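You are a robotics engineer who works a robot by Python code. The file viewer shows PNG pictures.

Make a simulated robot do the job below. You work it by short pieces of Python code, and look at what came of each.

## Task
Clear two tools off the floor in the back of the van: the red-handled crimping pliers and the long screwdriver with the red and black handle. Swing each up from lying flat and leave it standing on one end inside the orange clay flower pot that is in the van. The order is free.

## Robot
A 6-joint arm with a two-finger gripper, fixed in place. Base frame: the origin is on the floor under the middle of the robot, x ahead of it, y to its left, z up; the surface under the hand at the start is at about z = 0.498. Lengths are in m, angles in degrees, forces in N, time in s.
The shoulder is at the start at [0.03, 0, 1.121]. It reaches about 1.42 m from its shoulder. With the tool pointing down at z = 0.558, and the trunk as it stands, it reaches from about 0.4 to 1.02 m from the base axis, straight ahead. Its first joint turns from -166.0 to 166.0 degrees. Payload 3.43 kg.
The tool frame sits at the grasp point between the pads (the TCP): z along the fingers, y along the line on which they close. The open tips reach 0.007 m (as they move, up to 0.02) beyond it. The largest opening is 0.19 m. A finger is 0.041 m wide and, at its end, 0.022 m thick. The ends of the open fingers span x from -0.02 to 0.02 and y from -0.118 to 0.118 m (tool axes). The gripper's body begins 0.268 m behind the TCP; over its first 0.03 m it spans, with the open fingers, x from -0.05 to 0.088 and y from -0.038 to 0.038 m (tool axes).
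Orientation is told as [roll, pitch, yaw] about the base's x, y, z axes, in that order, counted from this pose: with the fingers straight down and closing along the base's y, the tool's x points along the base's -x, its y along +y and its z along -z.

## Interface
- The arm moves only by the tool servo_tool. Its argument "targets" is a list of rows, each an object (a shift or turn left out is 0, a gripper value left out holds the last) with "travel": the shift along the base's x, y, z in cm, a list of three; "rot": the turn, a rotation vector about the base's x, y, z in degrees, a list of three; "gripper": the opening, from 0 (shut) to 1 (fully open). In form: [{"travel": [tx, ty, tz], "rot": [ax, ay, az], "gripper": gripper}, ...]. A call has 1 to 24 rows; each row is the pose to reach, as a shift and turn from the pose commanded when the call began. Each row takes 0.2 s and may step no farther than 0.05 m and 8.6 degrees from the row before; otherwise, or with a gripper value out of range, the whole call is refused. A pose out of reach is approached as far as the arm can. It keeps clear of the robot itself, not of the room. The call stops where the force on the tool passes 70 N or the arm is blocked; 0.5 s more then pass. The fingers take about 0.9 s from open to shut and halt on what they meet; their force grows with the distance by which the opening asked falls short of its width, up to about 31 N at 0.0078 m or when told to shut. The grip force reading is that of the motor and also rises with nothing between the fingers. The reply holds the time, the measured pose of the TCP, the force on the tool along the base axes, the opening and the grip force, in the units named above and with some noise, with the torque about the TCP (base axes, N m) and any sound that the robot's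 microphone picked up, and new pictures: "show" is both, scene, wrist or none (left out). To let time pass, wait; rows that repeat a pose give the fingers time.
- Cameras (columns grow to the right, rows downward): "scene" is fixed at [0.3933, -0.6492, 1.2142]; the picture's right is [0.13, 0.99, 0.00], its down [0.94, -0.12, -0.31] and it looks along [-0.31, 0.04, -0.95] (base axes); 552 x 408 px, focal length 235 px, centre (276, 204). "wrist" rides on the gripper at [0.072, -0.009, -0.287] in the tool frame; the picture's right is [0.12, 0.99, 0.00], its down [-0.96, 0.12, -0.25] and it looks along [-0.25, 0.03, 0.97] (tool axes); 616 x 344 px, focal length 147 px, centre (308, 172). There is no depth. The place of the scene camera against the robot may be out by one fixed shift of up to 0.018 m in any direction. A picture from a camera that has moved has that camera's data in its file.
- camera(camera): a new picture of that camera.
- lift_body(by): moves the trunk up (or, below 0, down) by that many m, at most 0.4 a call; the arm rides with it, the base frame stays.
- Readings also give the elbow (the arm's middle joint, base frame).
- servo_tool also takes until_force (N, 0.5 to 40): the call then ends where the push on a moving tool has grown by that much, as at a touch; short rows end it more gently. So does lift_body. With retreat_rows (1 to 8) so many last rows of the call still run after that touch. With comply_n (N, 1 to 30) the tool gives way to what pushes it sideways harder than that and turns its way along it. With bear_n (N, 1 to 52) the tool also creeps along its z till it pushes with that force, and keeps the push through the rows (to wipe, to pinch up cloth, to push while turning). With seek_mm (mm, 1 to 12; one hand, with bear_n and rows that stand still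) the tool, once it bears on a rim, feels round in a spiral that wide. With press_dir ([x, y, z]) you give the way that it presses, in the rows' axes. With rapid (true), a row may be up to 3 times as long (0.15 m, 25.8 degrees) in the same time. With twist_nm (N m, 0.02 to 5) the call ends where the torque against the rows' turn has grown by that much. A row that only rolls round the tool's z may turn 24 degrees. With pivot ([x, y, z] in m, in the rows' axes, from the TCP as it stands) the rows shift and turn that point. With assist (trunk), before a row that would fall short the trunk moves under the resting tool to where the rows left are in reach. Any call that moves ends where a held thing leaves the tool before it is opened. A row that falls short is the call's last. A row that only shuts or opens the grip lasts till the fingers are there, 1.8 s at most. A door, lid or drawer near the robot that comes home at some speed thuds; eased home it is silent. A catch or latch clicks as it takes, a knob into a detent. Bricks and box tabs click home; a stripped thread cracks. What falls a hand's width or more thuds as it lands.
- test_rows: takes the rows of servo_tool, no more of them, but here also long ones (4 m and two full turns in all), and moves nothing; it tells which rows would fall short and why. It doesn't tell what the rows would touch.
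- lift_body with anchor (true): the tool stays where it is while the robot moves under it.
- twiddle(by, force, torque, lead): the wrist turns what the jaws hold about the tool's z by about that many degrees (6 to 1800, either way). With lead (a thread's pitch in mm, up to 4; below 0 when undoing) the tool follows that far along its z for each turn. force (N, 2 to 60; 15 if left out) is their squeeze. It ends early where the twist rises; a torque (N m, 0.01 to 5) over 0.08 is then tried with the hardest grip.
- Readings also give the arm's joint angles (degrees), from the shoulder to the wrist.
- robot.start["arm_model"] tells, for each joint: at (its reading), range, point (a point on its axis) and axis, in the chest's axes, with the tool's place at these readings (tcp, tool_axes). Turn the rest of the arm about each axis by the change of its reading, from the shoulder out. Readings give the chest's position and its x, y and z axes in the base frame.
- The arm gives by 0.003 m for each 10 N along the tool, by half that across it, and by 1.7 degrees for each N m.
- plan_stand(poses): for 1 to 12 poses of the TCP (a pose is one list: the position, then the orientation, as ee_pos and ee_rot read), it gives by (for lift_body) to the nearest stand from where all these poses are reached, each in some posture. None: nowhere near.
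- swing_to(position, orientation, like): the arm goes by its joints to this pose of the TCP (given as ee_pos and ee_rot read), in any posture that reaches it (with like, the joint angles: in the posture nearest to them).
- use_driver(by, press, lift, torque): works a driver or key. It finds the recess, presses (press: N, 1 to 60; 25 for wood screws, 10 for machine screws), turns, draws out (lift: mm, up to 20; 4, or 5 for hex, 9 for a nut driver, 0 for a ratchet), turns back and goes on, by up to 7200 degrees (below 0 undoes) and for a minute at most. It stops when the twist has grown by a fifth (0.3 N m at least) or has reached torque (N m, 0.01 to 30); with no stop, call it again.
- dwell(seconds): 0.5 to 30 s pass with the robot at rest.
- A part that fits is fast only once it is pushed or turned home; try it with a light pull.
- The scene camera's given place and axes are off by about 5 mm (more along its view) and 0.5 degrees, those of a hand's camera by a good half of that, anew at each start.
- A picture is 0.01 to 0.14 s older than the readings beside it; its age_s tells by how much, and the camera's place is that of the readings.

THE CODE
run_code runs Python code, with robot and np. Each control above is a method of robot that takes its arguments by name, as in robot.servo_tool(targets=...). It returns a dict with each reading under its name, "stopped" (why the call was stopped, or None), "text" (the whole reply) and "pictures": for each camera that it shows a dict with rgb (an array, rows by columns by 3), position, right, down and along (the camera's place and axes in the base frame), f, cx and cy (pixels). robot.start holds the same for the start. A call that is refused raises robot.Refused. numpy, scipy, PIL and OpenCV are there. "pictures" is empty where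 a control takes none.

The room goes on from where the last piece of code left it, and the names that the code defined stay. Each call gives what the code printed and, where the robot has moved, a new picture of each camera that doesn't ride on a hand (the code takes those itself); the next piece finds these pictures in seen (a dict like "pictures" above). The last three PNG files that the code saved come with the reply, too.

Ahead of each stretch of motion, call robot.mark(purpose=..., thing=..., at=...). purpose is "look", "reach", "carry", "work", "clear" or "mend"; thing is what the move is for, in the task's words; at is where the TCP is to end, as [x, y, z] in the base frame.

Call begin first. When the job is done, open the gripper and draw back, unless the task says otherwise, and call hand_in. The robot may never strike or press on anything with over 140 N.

Request:
begin()

```text
The code runs in /workdir/runs/start0.
time_s: 0.0
ee_pos: [-0.0545, -0.8016, 0.7417]
ee_rot: [0.0, 0.1, 0.0]
contact_force: [-0.6, -0.7, 0.4]
moment: [-0.01, -0.01, -0.03]
gripper_width: 0.1899
finger_force: 0.0
joint angles: [96.0, 51.8, 0.0, 84.4, 0.0, 43.8, -96.0]
elbow: [-0.0184, -0.4714, 1.4399]
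trunk travel left (down, up): [-0.098, 0.342]
chest position: [-0.0003, 0.0012, 1.1204]
chest axes: [[1.0, 0.0001, 0.0], [-0.0001, 1.0, 0.0001], [0.0, -0.0001, 1.0]]
at 0 s; pictures: scene
```

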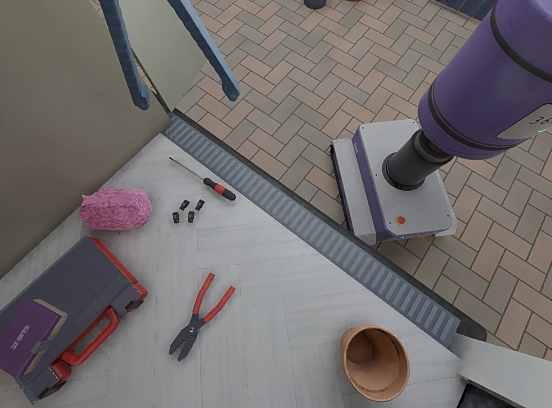

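```python
from PIL import Image
print(robot.start.keys())
print(robot.start['text'])
print(robot.start['arm_model'])
s=robot.camera(camera='scene'); w=robot.camera(camera='wrist')
S=s['pictures']['scene']; W=w['pictures']['wrist']
for P in (S,W):
    print({k:v for k,v in P.items() if k!='rgb'})
def save(P,name,scale=3,box=None):
    im=Image.fromarray(P['rgb'] if isinstance(P,dict) else P)
    if box: im=im.crop(box)
    im=im.resize((im.width*scale,im.height*scale),Image.BICUBIC); im.save(name)
save(S,'s.png',3); save(W,'w.png',3)
```

```text
dict_keys(['stopped', 'text', 'time_s', 'ee_pos', 'ee_rot', 'contact_force', 'moment', 'gripper_width', 'finger_force', 'joint angles', 'elbow', 'trunk travel left (down, up)', 'chest position', 'chest axes', 'pictures', 'arm_model'])
time_s: 0.0
ee_pos: [-0.0545, -0.8016, 0.7417]
ee_rot: [0.0, 0.1, 0.0]
contact_force: [-0.6, -0.7, 0.4]
moment: [-0.01, -0.01, -0.03]
gripper_width: 0.1899
finger_force: 0.0
joint angles: [96.0, 51.8, 0.0, 84.4, 0.0, 43.8, -96.0]
elbow: [-0.0184, -0.4714, 1.4399]
trunk travel left (down, up): [-0.098, 0.342]
chest position: [-0.0003, 0.0012, 1.1204]
chest axes: [[1.0, 0.0001, 0.0], [-0.0001, 1.0, 0.0001], [0.0, -0.0001, 1.0]]
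{'at': [95.95, 51.85, 0.0, 84.36, -0.01, 43.79, -95.96], 'range': [[-164.0, 164.0], [-84.0, 118.0], [0.0, 0.0], [2.0, 147.0], [-164.0, 164.0], [-115.0, 115.0], [-172.0, 172.0]], 'point': [[0.03, 0.0001, -0.1765], [0.03, 0.0002, 0.0015], [0.0161, -0.1336, 0.1072], [-0.0193, -0.4733, 0.3183], [-0.0326, -0.6003, 0.2501], [-0.0536, -0.8016, 0.0391], [-0.0536, -0.8016, -0.0309]], 'axis': [[0.0, -0.0001, -1.0], [0.9946, -0.1037, 0.0], [0.0, 0.0, 0.0], [0.9946, -0.1037, 0.0], [-0.0718, -0.6884, -0.7218], [0.9946, -0.1036, -0.0001], [-0.0001, -0.0001, -1.0]], 'slides': [False, False, False, False, False, False, False], 'tcp': [-0.0536, -0.8016, -0.3759], 'tool_axes': [[-1.0, -0.0002, 0.0001], [-0.0002, 1.0, -0.0001], [-0.0001, -0.0001, -1.0]]}
{'position': array([ 0.3933, -0.6492,  1.2142]), 'right': array([0.1263, 0.992 , 0.    ]), 'down': array([ 0.9419, -0.1199, -0.3136]), 'along': array([-0.3111,  0.0396, -0.9495]), 'f': 234.6, 'cx': 276.0, 'cy': 204.0, 'age_s': 0.068}
{'position': array([-0.1255, -0.8106,  1.0302]), 'right': array([-1.208e-01,  9.927e-01, -9.000e-04]), 'down': array([0.9616, 0.1173, 0.2482]), 'along': array([ 0.2464,  0.0291, -0.9687]), 'f': 146.9, 'cx': 308.0, 'cy': 172.0, 'age_s': 0.049}
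at 0 s; pictures: s.png, w.png
```

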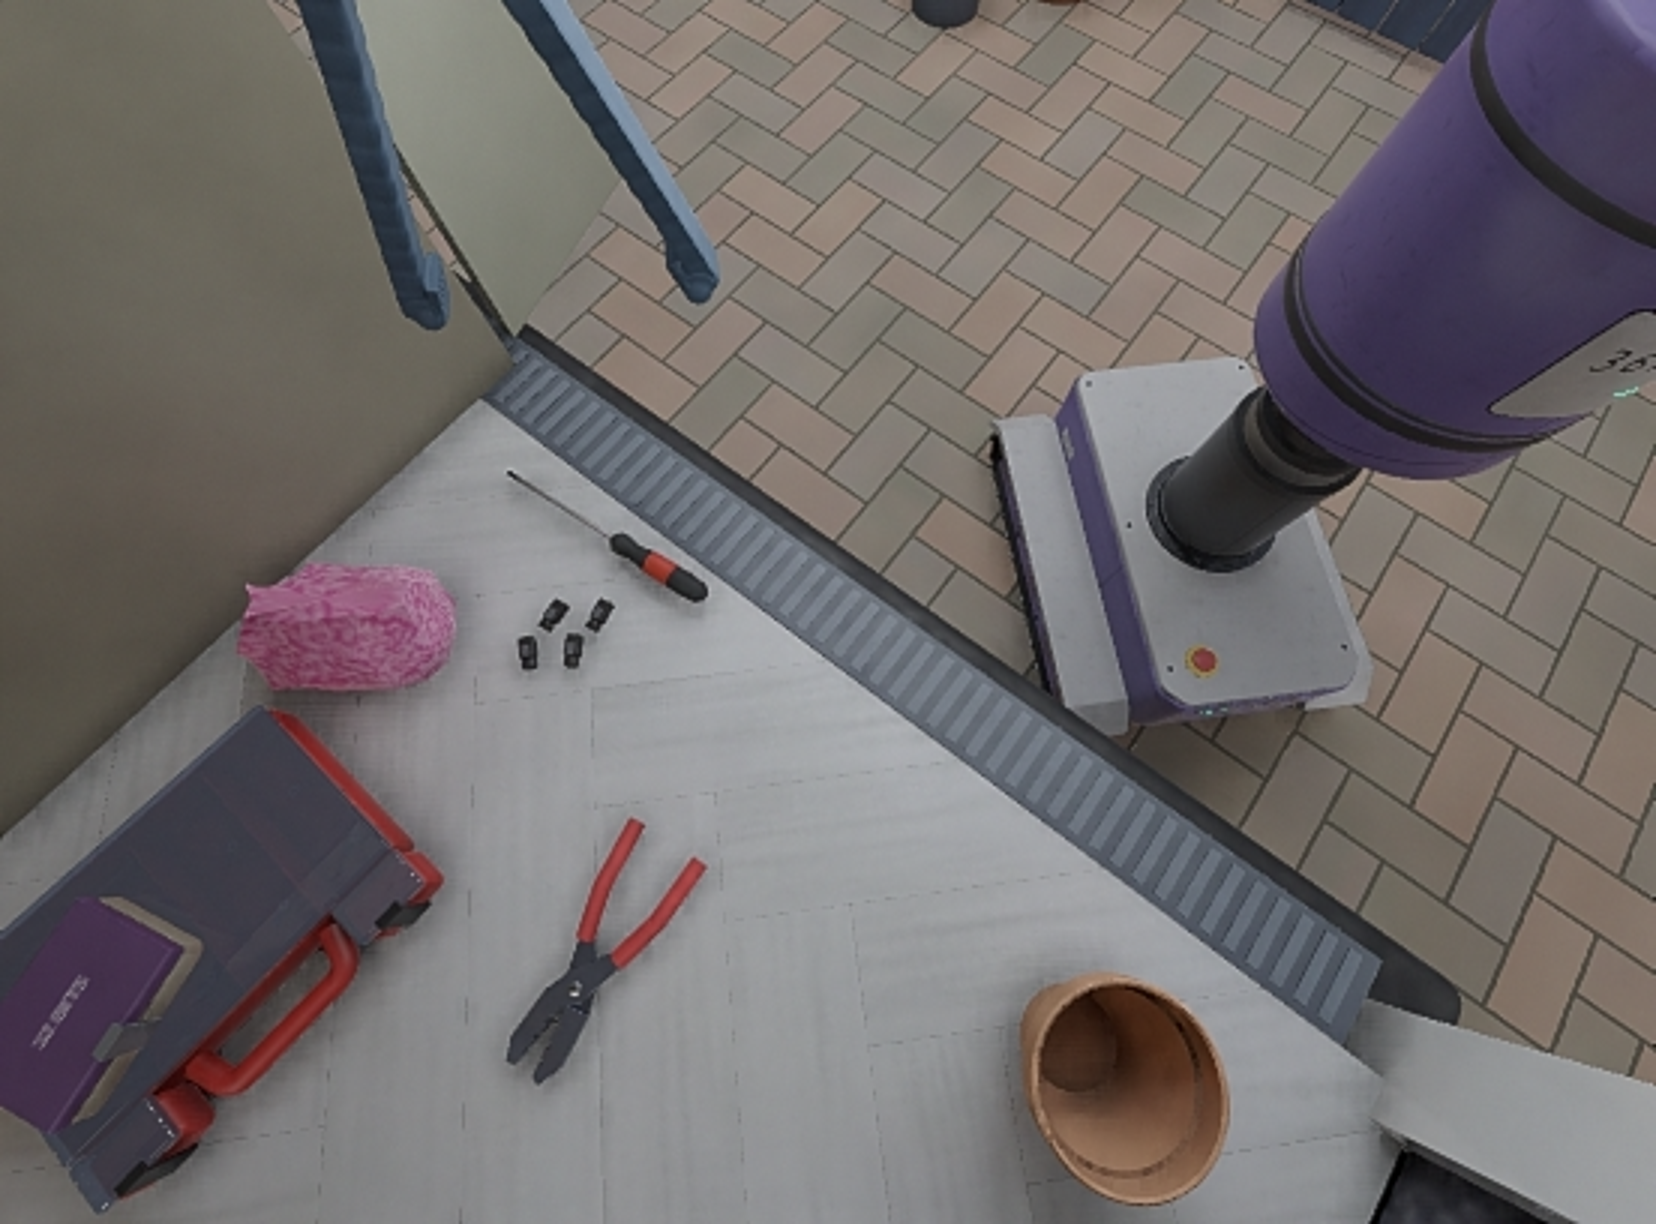

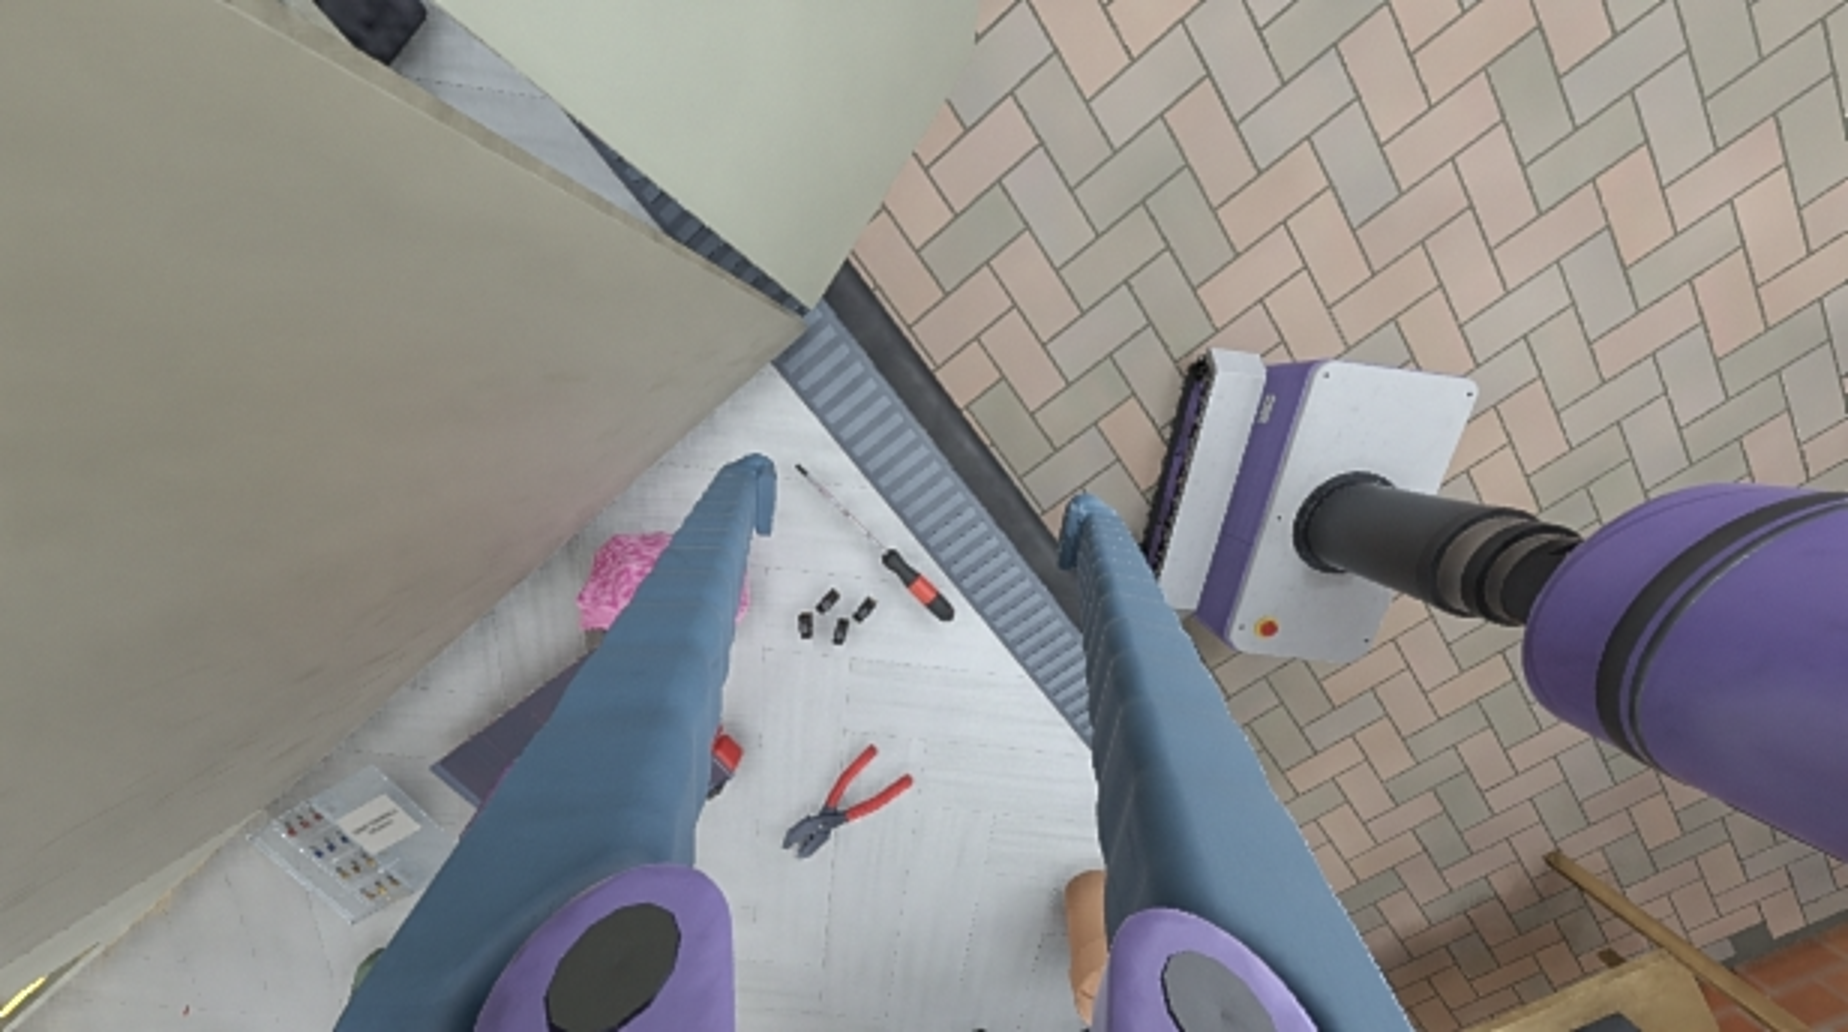

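```python
def ray(P,u,v):
    d=P['along']+P['right']*(u-P['cx'])/P['f']+P['down']*(v-P['cy'])/P['f']
    return np.array(P['position']), d/np.linalg.norm(d)
def onz(P,u,v,z):
    o,d=ray(P,u,v); return o+d*(z-o[2])/d[2]
def proj(P,X):
    X=np.asarray(X,float)-P['position']
    a=X@P['along']
    return np.stack([P['cx']+P['f']*(X@P['right'])/a, P['cy']+P['f']*(X@P['down'])/a],-1)
def tri(obs):
    A=np.zeros((3,3));b=np.zeros(3)
    for P,u,v in obs:
        o,d=ray(P,u,v);M=np.eye(3)-np.outer(d,d);A+=M;b+=M@o
    X=np.linalg.solve(A,b)
    return X,[np.round(proj(P,X)-[u,v],2) for P,u,v in obs]
def avg(cam,n=8):
    Ps=[robot.camera(camera=cam)['pictures'][cam] for i in range(n)]
    P=dict(Ps[-1]); P['rgb']=np.mean([p['rgb'].astype(float) for p in Ps],0).round().astype(np.uint8)
    for k in ('position','right','down','along'): P[k]=np.mean([p[k] for p in Ps],0)
    return P
from PIL import ImageDraw
def crop(P,box,name,scale=8,pts=None,step=10):
    im=Image.fromarray(P['rgb']).crop(box); im=im.resize((im.width*scale,im.height*scale),Image.BICUBIC)
    d=ImageDraw.Draw(im)
    for u in range((box[0]//step+1)*step,box[2],step):
        x=(u-box[0])*scale; d.line([(x,0),(x,8)],fill=(255,255,0)); d.text((x+2,8),str(u),fill=(0,0,255))
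    for v in range((box[1]//step+1)*step,box[3],step):
        y=(v-box[1])*scale; d.line([(0,y),(8,y)],fill=(255,255,0)); d.text((10,y-4),str(v),fill=(0,0,255))
    if pts is not None:
        for p in pts:
            x=(p[0]-box[0])*scale;y=(p[1]-box[1])*scale; d.ellipse([x-1.5,y-1.5,x+1.5,y+1.5],fill=(0,255,0))
    im.save(name)
S0=avg('scene');W0=avg('wrist')
print(robot.camera(camera='scene')['time_s'])
crop(S0,(155,140,255,235),'a.png',10)
crop(S0,(155,260,255,370),'b.png',10)
crop(S0,(325,310,425,408),'c.png',10)
```

```text
Traceback (most recent call last):
  File "code2", line 35, in <module>
    print(robot.camera(camera='scene')['time_s'])
          ~~~~~~~~~~~~~~~~~~~~~~~~~~~~^^^^^^^^^^
KeyError: 'time_s'
at 0 s; pictures: none, as the robot has not moved
```

```python
crop(S0,(155,140,255,235),'a.png',10)
crop(S0,(155,260,255,370),'b.png',10)
crop(S0,(325,310,425,408),'c.png',10)
```

```text
at 0 s; pictures: a.png, b.png, c.png
```

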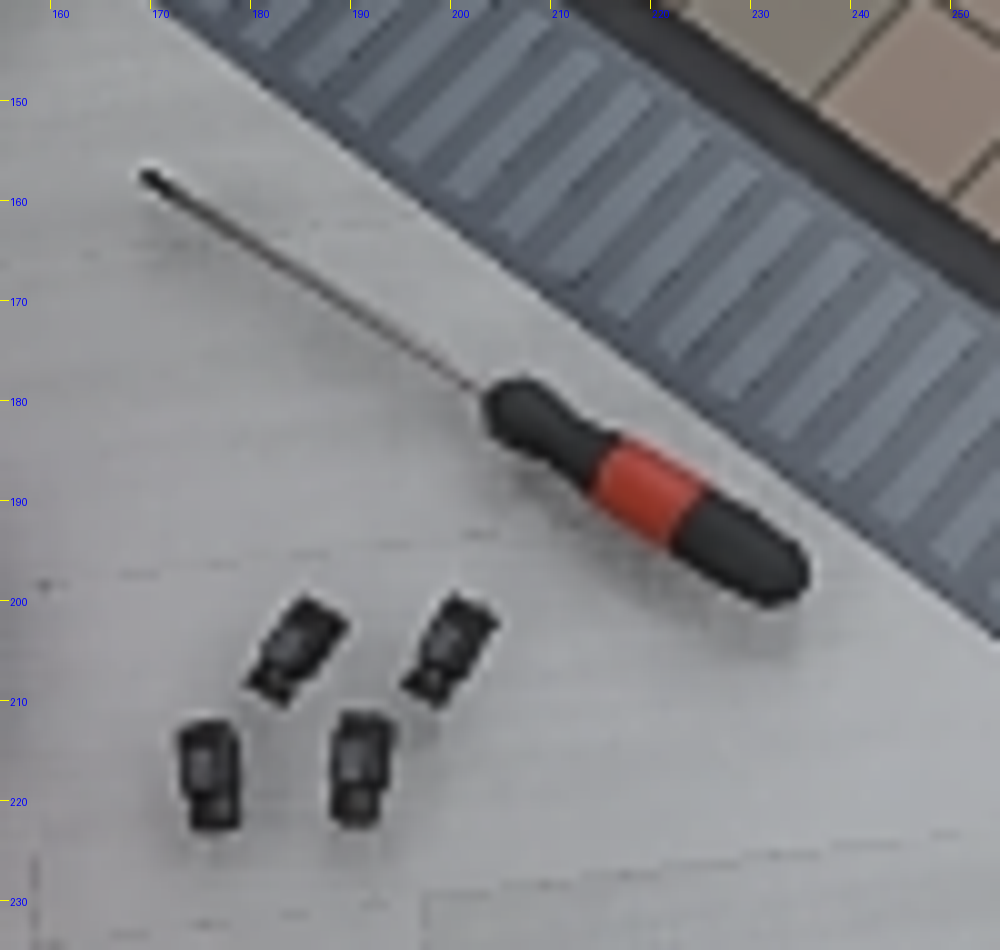

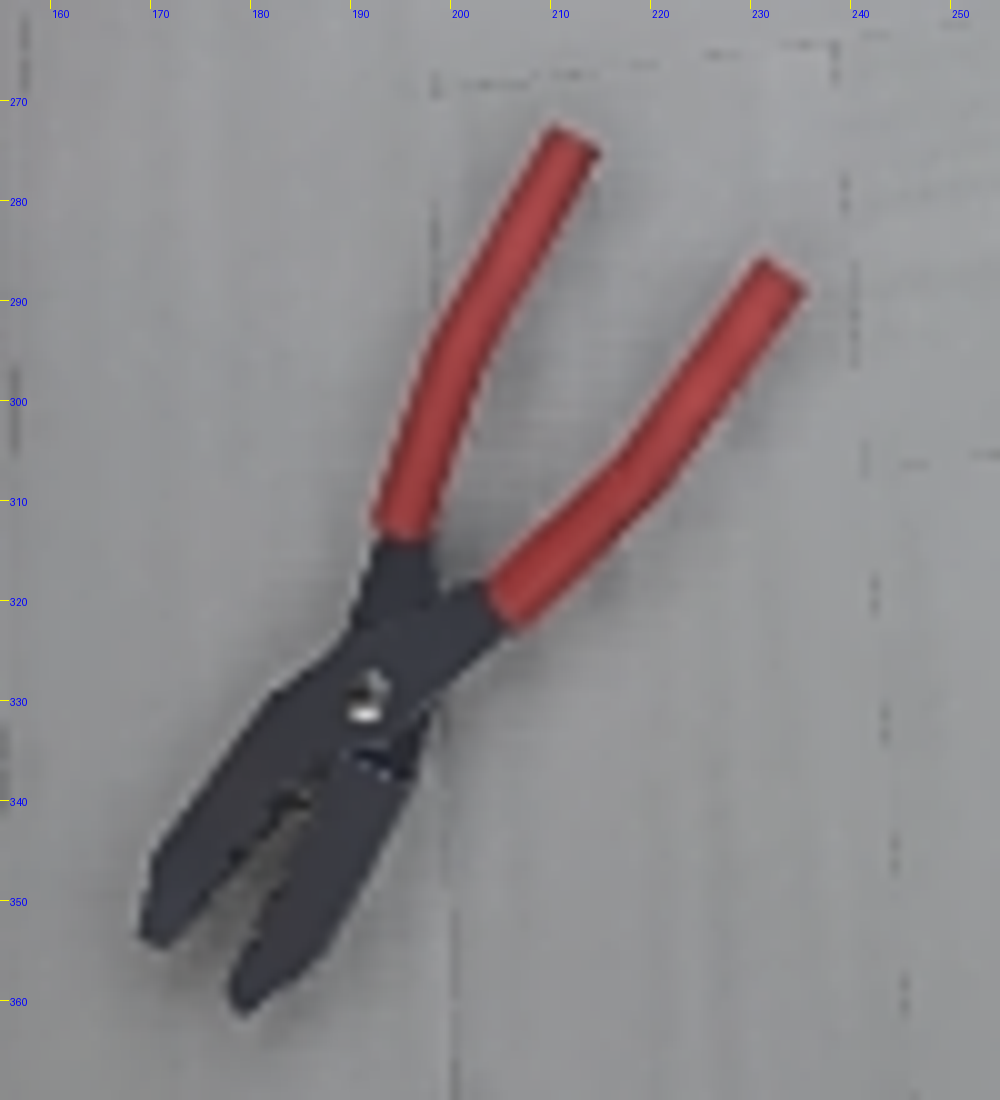

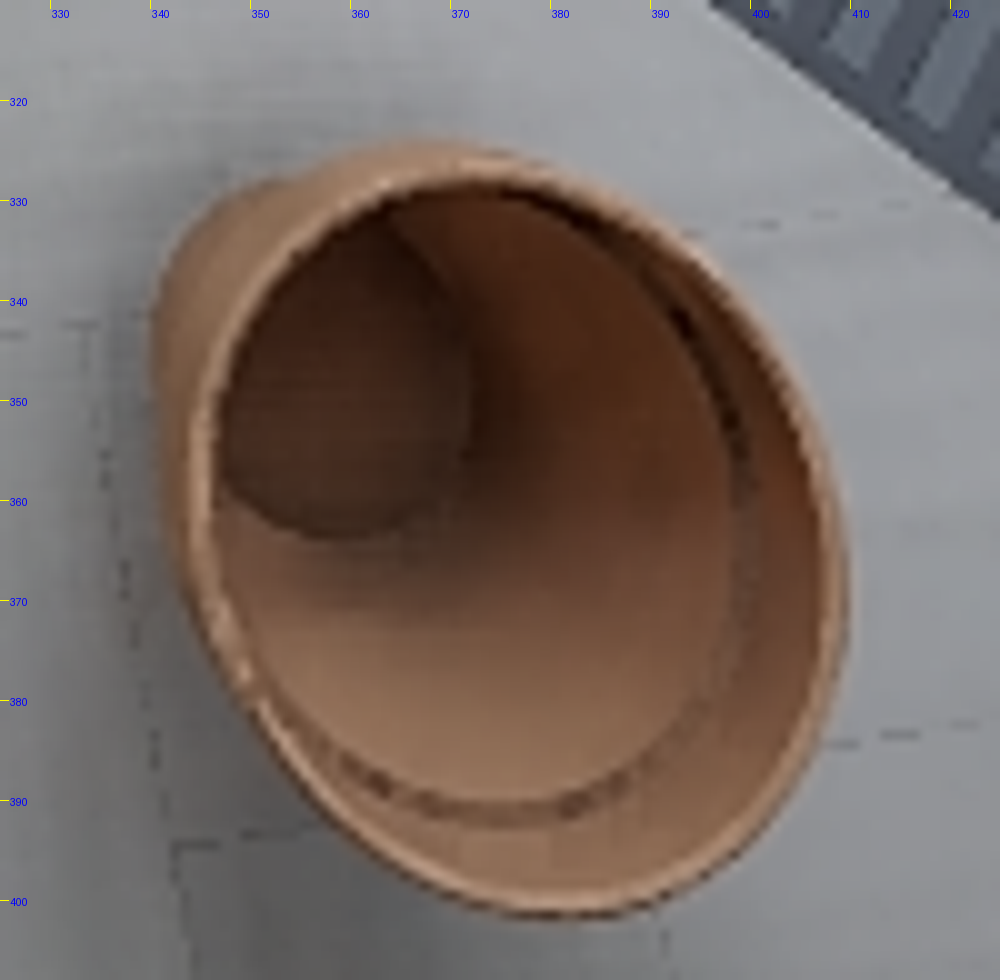

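```python
crop(W0,(250,140,335,225),'a.png',12)
crop(W0,(245,230,325,300),'b.png',12)
crop(W0,(320,274,400,344),'c.png',12)
```

```text
at 0 s; pictures: a.png, b.png, c.png
```

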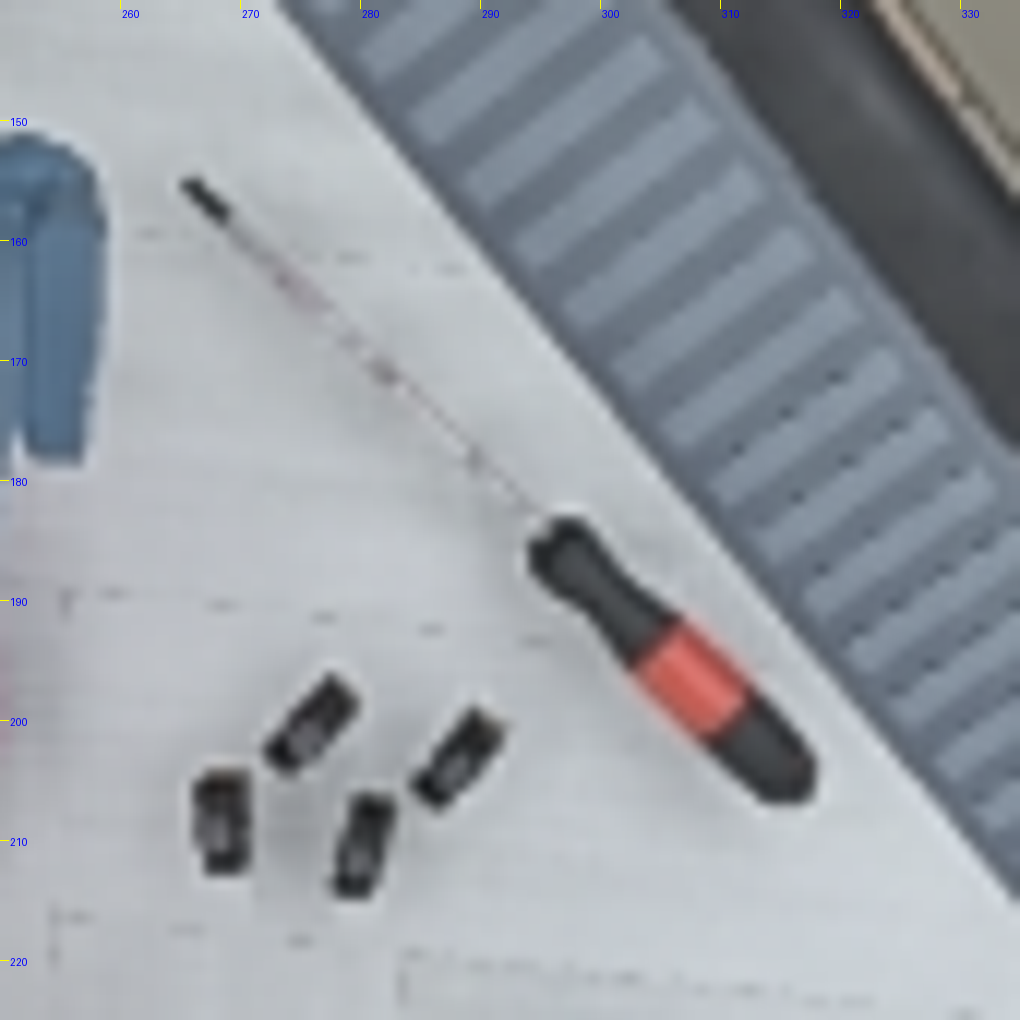

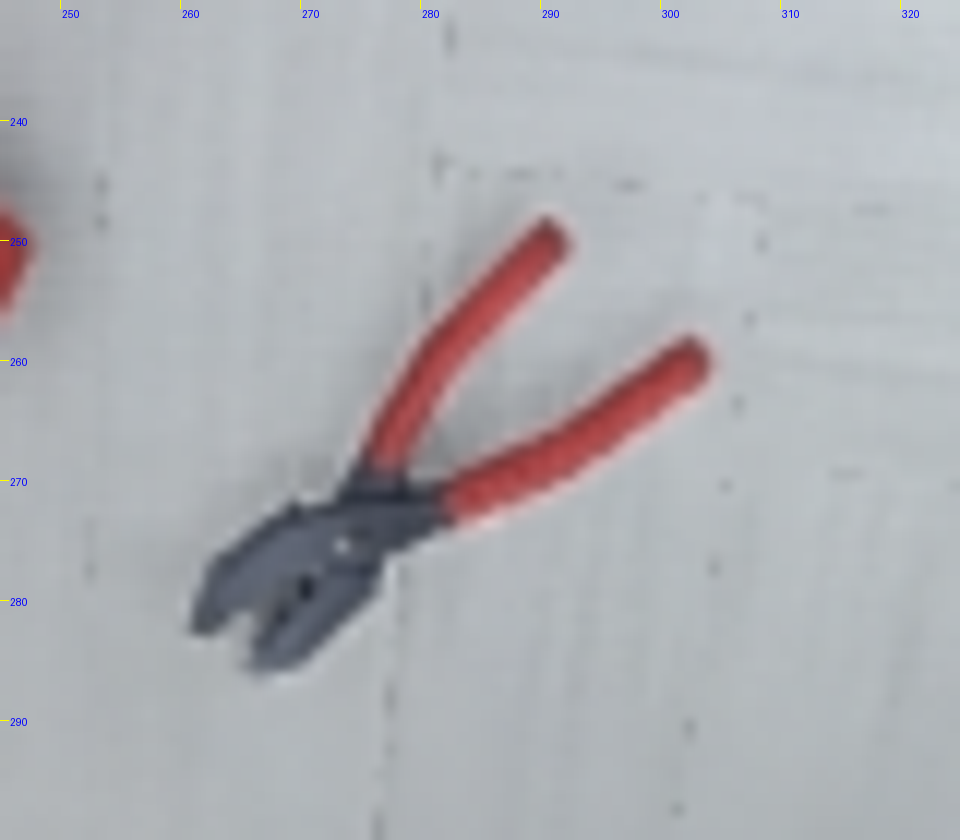

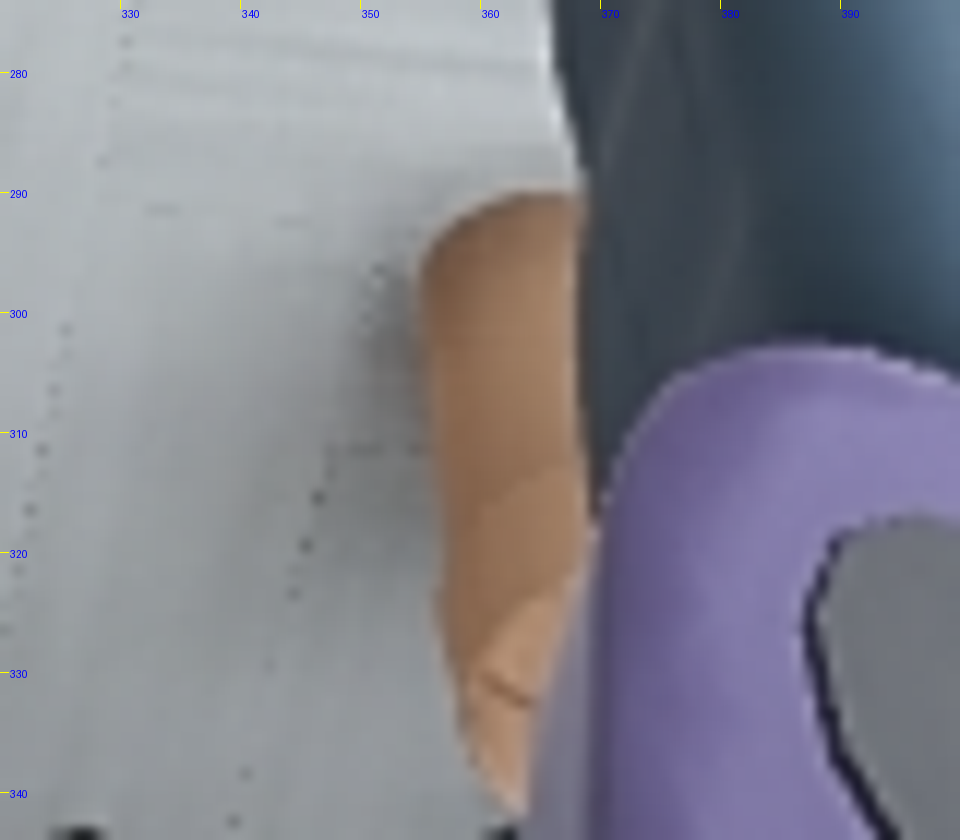

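```python
np.set_printoptions(precision=4,suppress=True,linewidth=150)
pairs={'sd_tip':((169,157.2),(265.3,154.9)),'sd_neck':((203.7,179.5),(295.2,184.2)),'sd_red':((219.7,189.2),(307.5,196.5)),'sd_end':((235.3,198.9),(317,206)),
'h1':((212.4,273.4),(291.3,249)),'h2':((233.4,287.1),(303.2,259.4)),'piv':((191.7,329.5),(273.5,275)),'j1':((170,354.4),(261.3,282.3)),'j2':((179,361.3),(265.8,285.5)),
'r1':((195.2,313.7),(277,269.3)),'r2':((205.3,320.6),(282.4,272)),
'fl1':((198.5,268.8),(281.4,243.8)),'fl2':((238.5,264.2),(309,246.8)),'fl3':((197.6,229.7),(283.6,219.7)),'fl4':((159.3,198.4),(255.6,189.5)),'fl5':((342.5,394.5),(347.6,311.5)),'fl6':((333.5,342.5),(351.5,293.5))}
for k,(a,b) in pairs.items():
    X,e=tri([(S0,*a),(W0,*b)])
    zz=0.498 if k.startswith('fl') else 0.508
    print(k,X,e,onz(S0,*a,zz)[:2],onz(W0,*b,zz)[:2])
rim=[(372,325.7),(390,332),(401,343),(407.5,356),(410,370),(407,384),(400,394.5),(390,401),(381,402),(370,400),(358,391.5),(349,379),(344.5,367),(343.8,353),(347,341.5),(354,333),(362,328)]
def circ(pts):
    pts=np.array(pts)[:,:2];A=np.c_[2*pts,np.ones(len(pts))];s=np.linalg.lstsq(A,(pts**2).sum(1),rcond=None)[0]
    r=np.sqrt(s[2]+s[0]**2+s[1]**2);return s[:2],r,np.std(np.linalg.norm(pts-s[:2],axis=1))
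for z in (0.6,0.62,0.64,0.66,0.68): print(z,circ([onz(S0,*p,z) for p in rim]))
bot=[(347,358.5),(352,362.5),(359,364),(366,362),(371,356),(372,349),(370,340),(364,332)]
for z in (0.5,0.51,0.52):print('bot',z,circ([onz(S0,*p,z) for p in bot]))
ob=[(340,346),(340.3,339),(343,333),(348,329),(353,327.7)]
print(circ([onz(S0,*p,0.498) for p in ob]))
```

```text
sd_tip [-0.0393 -0.9502  0.5249] [array([ 0.37, -0.05]), array([-0.36,  0.03])] [-0.0499 -0.9589] [-0.0367 -0.9536]
sd_neck [ 0.0551 -0.8381  0.5236] [array([ 0.65, -0.19]), array([-0.58,  0.09])] [ 0.0479 -0.8446] [ 0.06   -0.8369]
sd_red [ 0.0963 -0.7882  0.5267] [array([ 0.68, -0.25]), array([-0.6,  0.1])] [ 0.0888 -0.7942] [ 0.1038 -0.7851]
sd_end [ 0.133  -0.745   0.5199] [array([-0.03,  0.01]), array([ 0.02, -0.01])] [ 0.1285 -0.7465] [ 0.139  -0.7435]
h1 [ 0.348  -0.826   0.5115] [array([ 0.59, -0.21]), array([-0.4,  0.1])] [ 0.3481 -0.8286] [ 0.3504 -0.8245]
h2 [ 0.3929 -0.7694  0.5131] [array([ 0.25, -0.11]), array([-0.17,  0.04])] [ 0.393  -0.7711] [ 0.3976 -0.7683]
piv [ 0.4854 -0.8879  0.5182] [array([-0.51,  0.17]), array([ 0.29, -0.1 ])] [ 0.4865 -0.89  ] [ 0.4983 -0.8907]
j1 [ 0.5358 -0.942   0.5172] [array([ 0.51, -0.2 ]), array([-0.29,  0.12])] [ 0.538  -0.9472] [ 0.5468 -0.9431]
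j2 [ 0.5551 -0.9209  0.5142] [array([ 0.16, -0.07]), array([-0.1 ,  0.04])] [ 0.5566 -0.9238] [ 0.563  -0.9218]
r1 [ 0.4475 -0.8752  0.5232] [array([-0.08,  0.02]), array([ 0.04, -0.01])] [ 0.4486 -0.8799] [ 0.4647 -0.8773]
r2 [ 0.4687 -0.8515  0.5147] [array([-0.17,  0.06]), array([ 0.1 , -0.03])] [ 0.4693 -0.853 ] [ 0.4767 -0.8524]
fl1 [ 0.3301 -0.8683  0.5074] [array([ 0.01, -0.01]), array([-0.02,  0.  ])] [ 0.3293 -0.8712] [ 0.3383 -0.8692]
fl2 [ 0.3316 -0.7516  0.5066] [array([ 0.14, -0.06]), array([-0.1 ,  0.02])] [ 0.331  -0.7533] [ 0.339  -0.7502]
fl3 [ 0.2141 -0.8679  0.5091] [array([-0.03,  0.  ]), array([ 0.01, -0.01])] [ 0.2112 -0.8713] [ 0.2213 -0.8692]
fl4 [ 0.0979 -0.9837  0.5122] [array([ 0.49, -0.06]), array([-0.41,  0.06])] [ 0.0919 -0.9921] [ 0.1035 -0.9869]
fl5 [ 0.6817 -0.5179  0.5049] [array([-0.11,  0.07]), array([0.09, 0.01])] [ 0.6845 -0.5163] [ 0.6925 -0.5144]
fl6 [ 0.5666 -0.519   0.5044] [array([-0.8 ,  0.43]), array([ 0.54, -0.02])] [ 0.5675 -0.5154] [ 0.5755 -0.5179]
0.6 (array([ 0.5936, -0.4463]), np.float64(0.07370102039824068), np.float64(0.0007207299428823409))
0.62 (array([ 0.5871, -0.453 ]), np.float64(0.07130111742206542), np.float64(0.0006972610421046593))
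0.64 (array([ 0.5806, -0.4596]), np.float64(0.06890121444589346), np.float64(0.000673792141326987))
0.66 (array([ 0.574 , -0.4662]), np.float64(0.06650131146972141), np.float64(0.000650323240549314))
0.68 (array([ 0.5675, -0.4728]), np.float64(0.06410140849354774), np.float64(0.0006268543397716342))
bot 0.5 (array([ 0.5839, -0.4556]), np.float64(0.04060028252203969), np.float64(0.0005311219370531062))
bot 0.51 (array([ 0.5813, -0.4583]), np.float64(0.040031810350065034), np.float64(0.0005236853375424211))
bot 0.52 (array([ 0.5786, -0.461 ]), np.float64(0.03946333817809364), np.float64(0.0005162487380317621))
(array([ 0.5799, -0.459 ]), np.float64(0.040902525173154416), np.float64(8.054003833094269e-05))
at 0 s; pictures: none, as the robot has not moved
```

```python
crop(S0,(90,0,260,125),'a.png',8)
crop(W0,(215,135,400,230),'b.png',8)
crop(S0,(420,290,552,408),'c.png',8)
sh=np.array([0.009,0.002,0])
for k,p in {'cornerL':(161,133),'wallL2':(0,279),'sillL_out':(174,112),'sillR_in':(448,348),'sillR_out':(460,320),'wallR':(461,358),'pillar':(456,333),'pillar2':(458,373),'black':(468,384),'black2':(457,407),'case1':(147,293),'case2':(118,322),'case3':(70,372),'pink':(152,208)}.items():
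    print(k,onz(S0,*p,0.498)+sh)
for p in [(184.5,205),(200,205),(176,217.5),(191,217)]: print(onz(S0,*p,0.505)+sh)
```

```text
cornerL [-0.1492 -0.9911  0.498 ]
wallL2 [ 0.2941 -1.4426  0.498 ]
sillL_out [-0.2349 -0.9459  0.498 ]
sillR_in [ 0.6279 -0.2124  0.498 ]
sillR_out [ 0.5668 -0.1555  0.498 ]
wallR [ 0.6545 -0.1865  0.498 ]
pillar [ 0.5962 -0.1781  0.498 ]
pillar2 [ 0.6859 -0.2068  0.498 ]
black [ 0.7122 -0.1902  0.498 ]
black2 [ 0.7551 -0.2358  0.498 ]
case1 [ 0.3867 -1.0168  0.498 ]
case2 [ 0.4525 -1.0927  0.498 ]
case3 [ 0.5563 -1.2068  0.498 ]
pink [ 0.1309 -1.0123  0.498 ]
[ 0.1365 -0.9066  0.505 ]
[ 0.1427 -0.8577  0.505 ]
[ 0.1745 -0.9332  0.505 ]
[ 0.1788 -0.8867  0.505 ]
at 0 s; pictures: a.png, b.png, c.png
```

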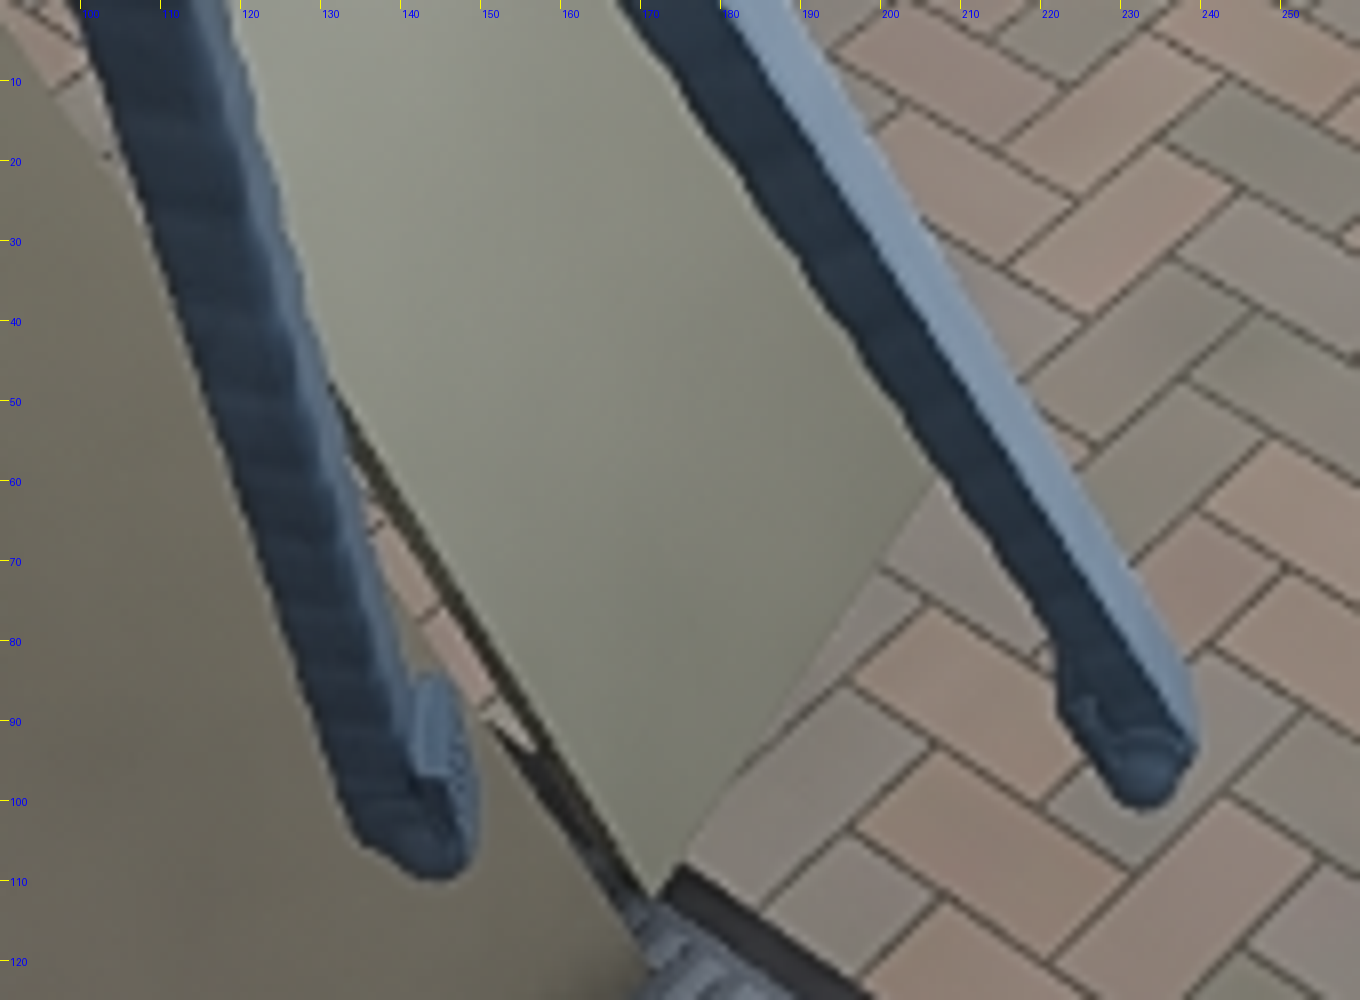

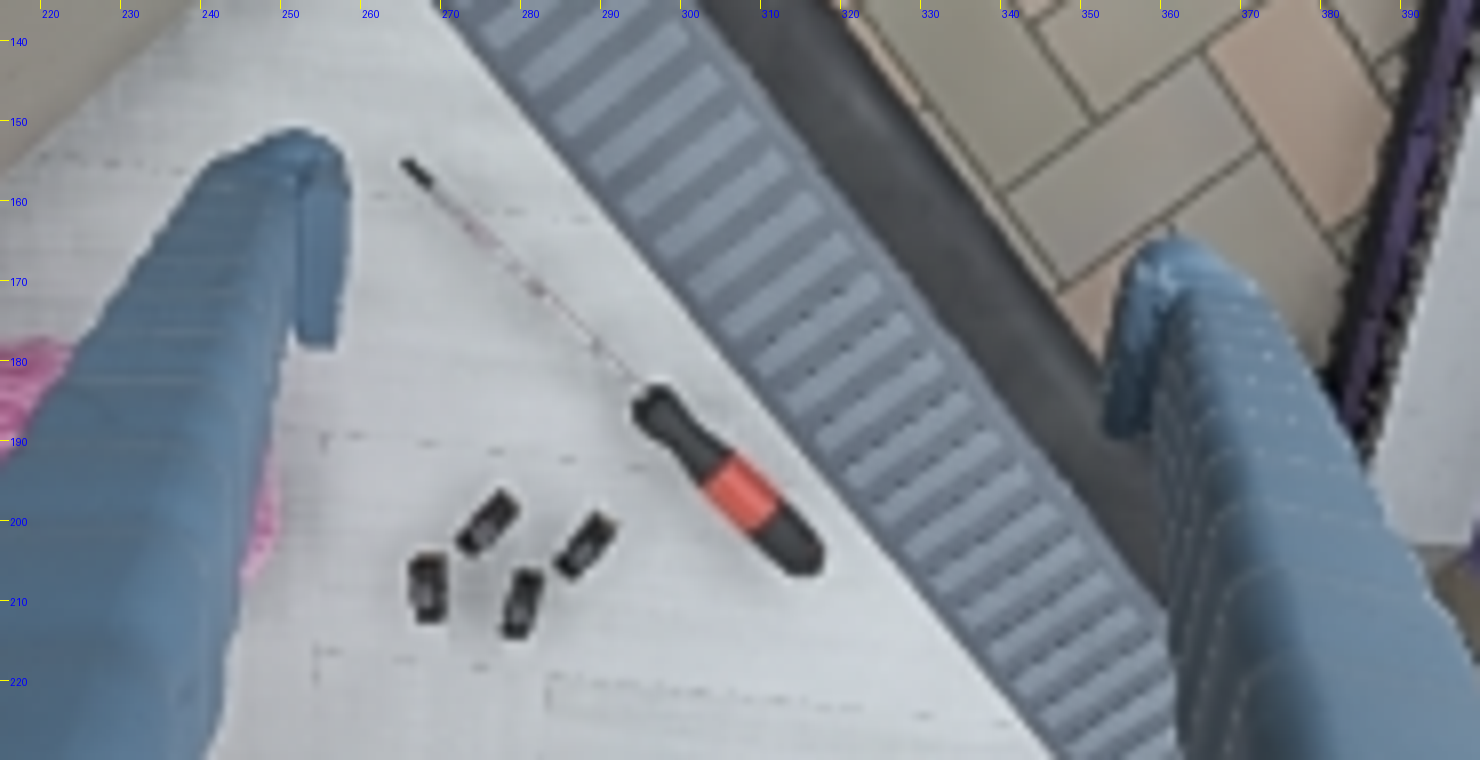

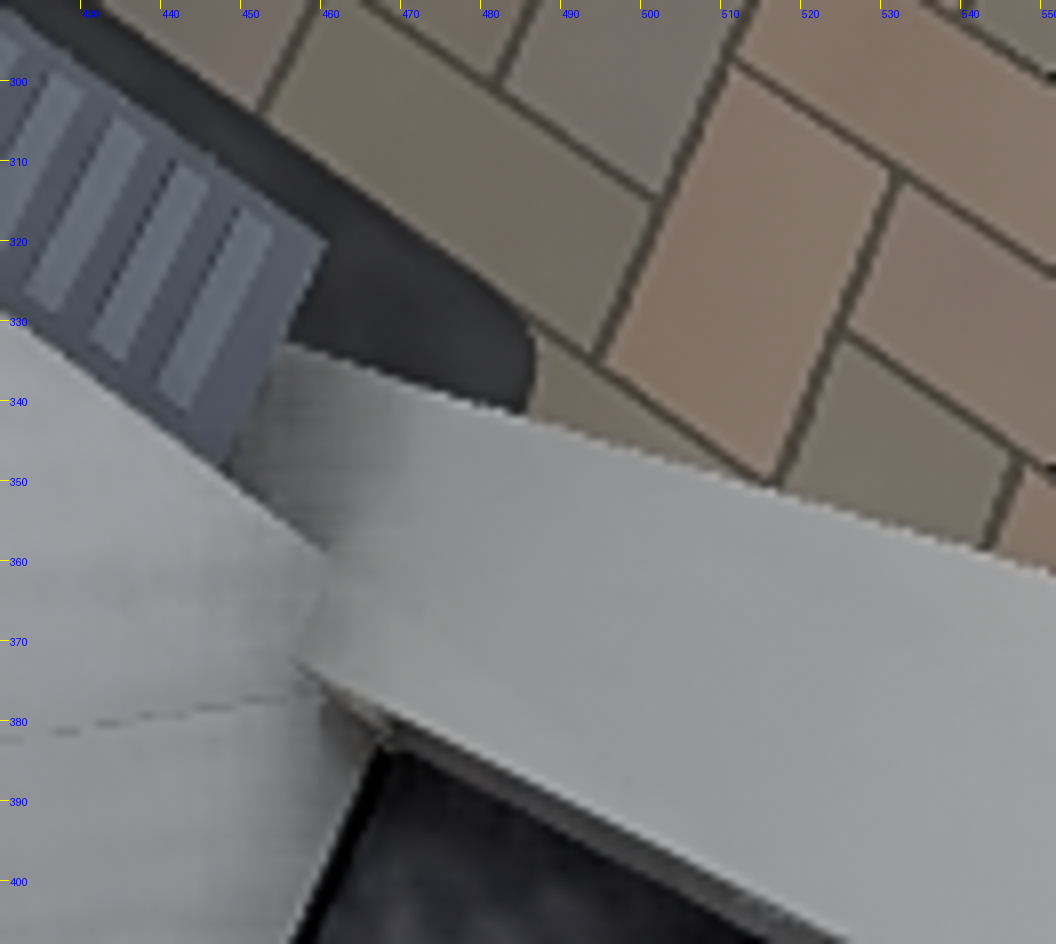

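```python
from scipy.spatial.transform import Rotation as Rot, Slerp
R0=np.diag([-1.,1,-1])
def Rof(rpy): return Rot.from_euler('xyz',rpy,degrees=True).as_matrix()@R0
def rpy_of(R): return Rot.from_matrix(R@R0.T).as_euler('xyz',degrees=True)
S0=avg('scene',24)
def enh(P,box,name,scale,g=0.6):
    a=P['rgb'][box[1]:box[3],box[0]:box[2]].astype(float); a=(a-a.min())/(a.max()-a.min()); a=(a**g*255).astype(np.uint8)
    im=Image.fromarray(a); im.resize((im.width*scale,im.height*scale),Image.LANCZOS).save(name)
enh(S0,(120,72,165,117),'a.png',18)
enh(S0,(208,62,253,107),'b.png',18)
am=robot.start['arm_model']
AT=np.array(am['at']);PT=np.array(am['point']);AX=np.array(am['axis']);RG=np.array(am['range'])
def fk(q,chest=np.array([0,0.0012,1.1204])):
    R=np.eye(3);t=np.zeros(3);pts=[]
    for i in range(7):
        pts.append(R@PT[i]+t+chest)
        if np.linalg.norm(AX[i])==0: continue
        Ri=Rot.from_rotvec(AX[i]/np.linalg.norm(AX[i])*np.radians(q[i]-AT[i])).as_matrix()
        t=R@(PT[i]-Ri@PT[i])+t;R=R@Ri
    return R@np.array(am['tcp'])+t+chest,R@np.array(am['tool_axes']).T,np.array(pts)
from scipy.optimize import least_squares
idx=[0,1,3,4,5,6]
def ik(p,R,q0):
    def f(x):
        q=np.zeros(7);q[idx]=x;pp,RR,_=fk(q)
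        return np.r_[(pp-p)*3,Rot.from_matrix(RR@R.T).as_rotvec()]
    s=least_squares(f,np.array(q0)[idx]);q=np.zeros(7);q[idx]=s.x
    return q,np.linalg.norm(s.fun)
print(fk(robot.start['joint angles']))
p0=np.array(robot.start['ee_pos'])
for sy in(-1,1):
    print([np.round(proj(S0,p0-sh+[dx,sy*0.095,dz]),1) for dx,dz in [(-0.02,0.033),(0.02,0.033),(0.02,-0.007),(-0.02,-0.007)]])
    print([np.round(proj(W0,p0+[dx,sy*0.095,dz]),1) for dx,dz in [(-0.02,0.033),(0.02,0.033),(0.02,-0.007),(-0.02,-0.007)]])
```

```text
(array([-0.0542, -0.8001,  0.745 ]), array([[-1.    ,  0.0001,  0.    ],
       [ 0.0001,  1.    , -0.0001],
       [-0.    , -0.0001, -1.    ]]), array([[ 0.03  ,  0.0013,  0.9439],
       [ 0.03  ,  0.0014,  1.1219],
       [ 0.016 , -0.1323,  1.2277],
       [-0.0197, -0.4718,  1.4391],
       [-0.0331, -0.5988,  1.3709],
       [-0.0543, -0.8001,  1.16  ],
       [-0.0543, -0.8001,  1.09  ]]))
[array([146.1,  85.2]), array([145.4,  98.8]), array([153.9, 110.7]), array([154.5,  97.8])]
[array([255.9, 158. ]), array([255.2, 179.7]), array([261.9, 174. ]), array([262.8, 155. ])]
[array([226.4,  77.3]), array([227.4,  90.5]), array([230.5, 102.8]), array([229.5,  90.2])]
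[array([362.3, 170.8]), array([357.8, 191.5]), array([351.6, 184.4]), array([355.4, 166.1])]
at 0 s; pictures: a.png, b.png
```

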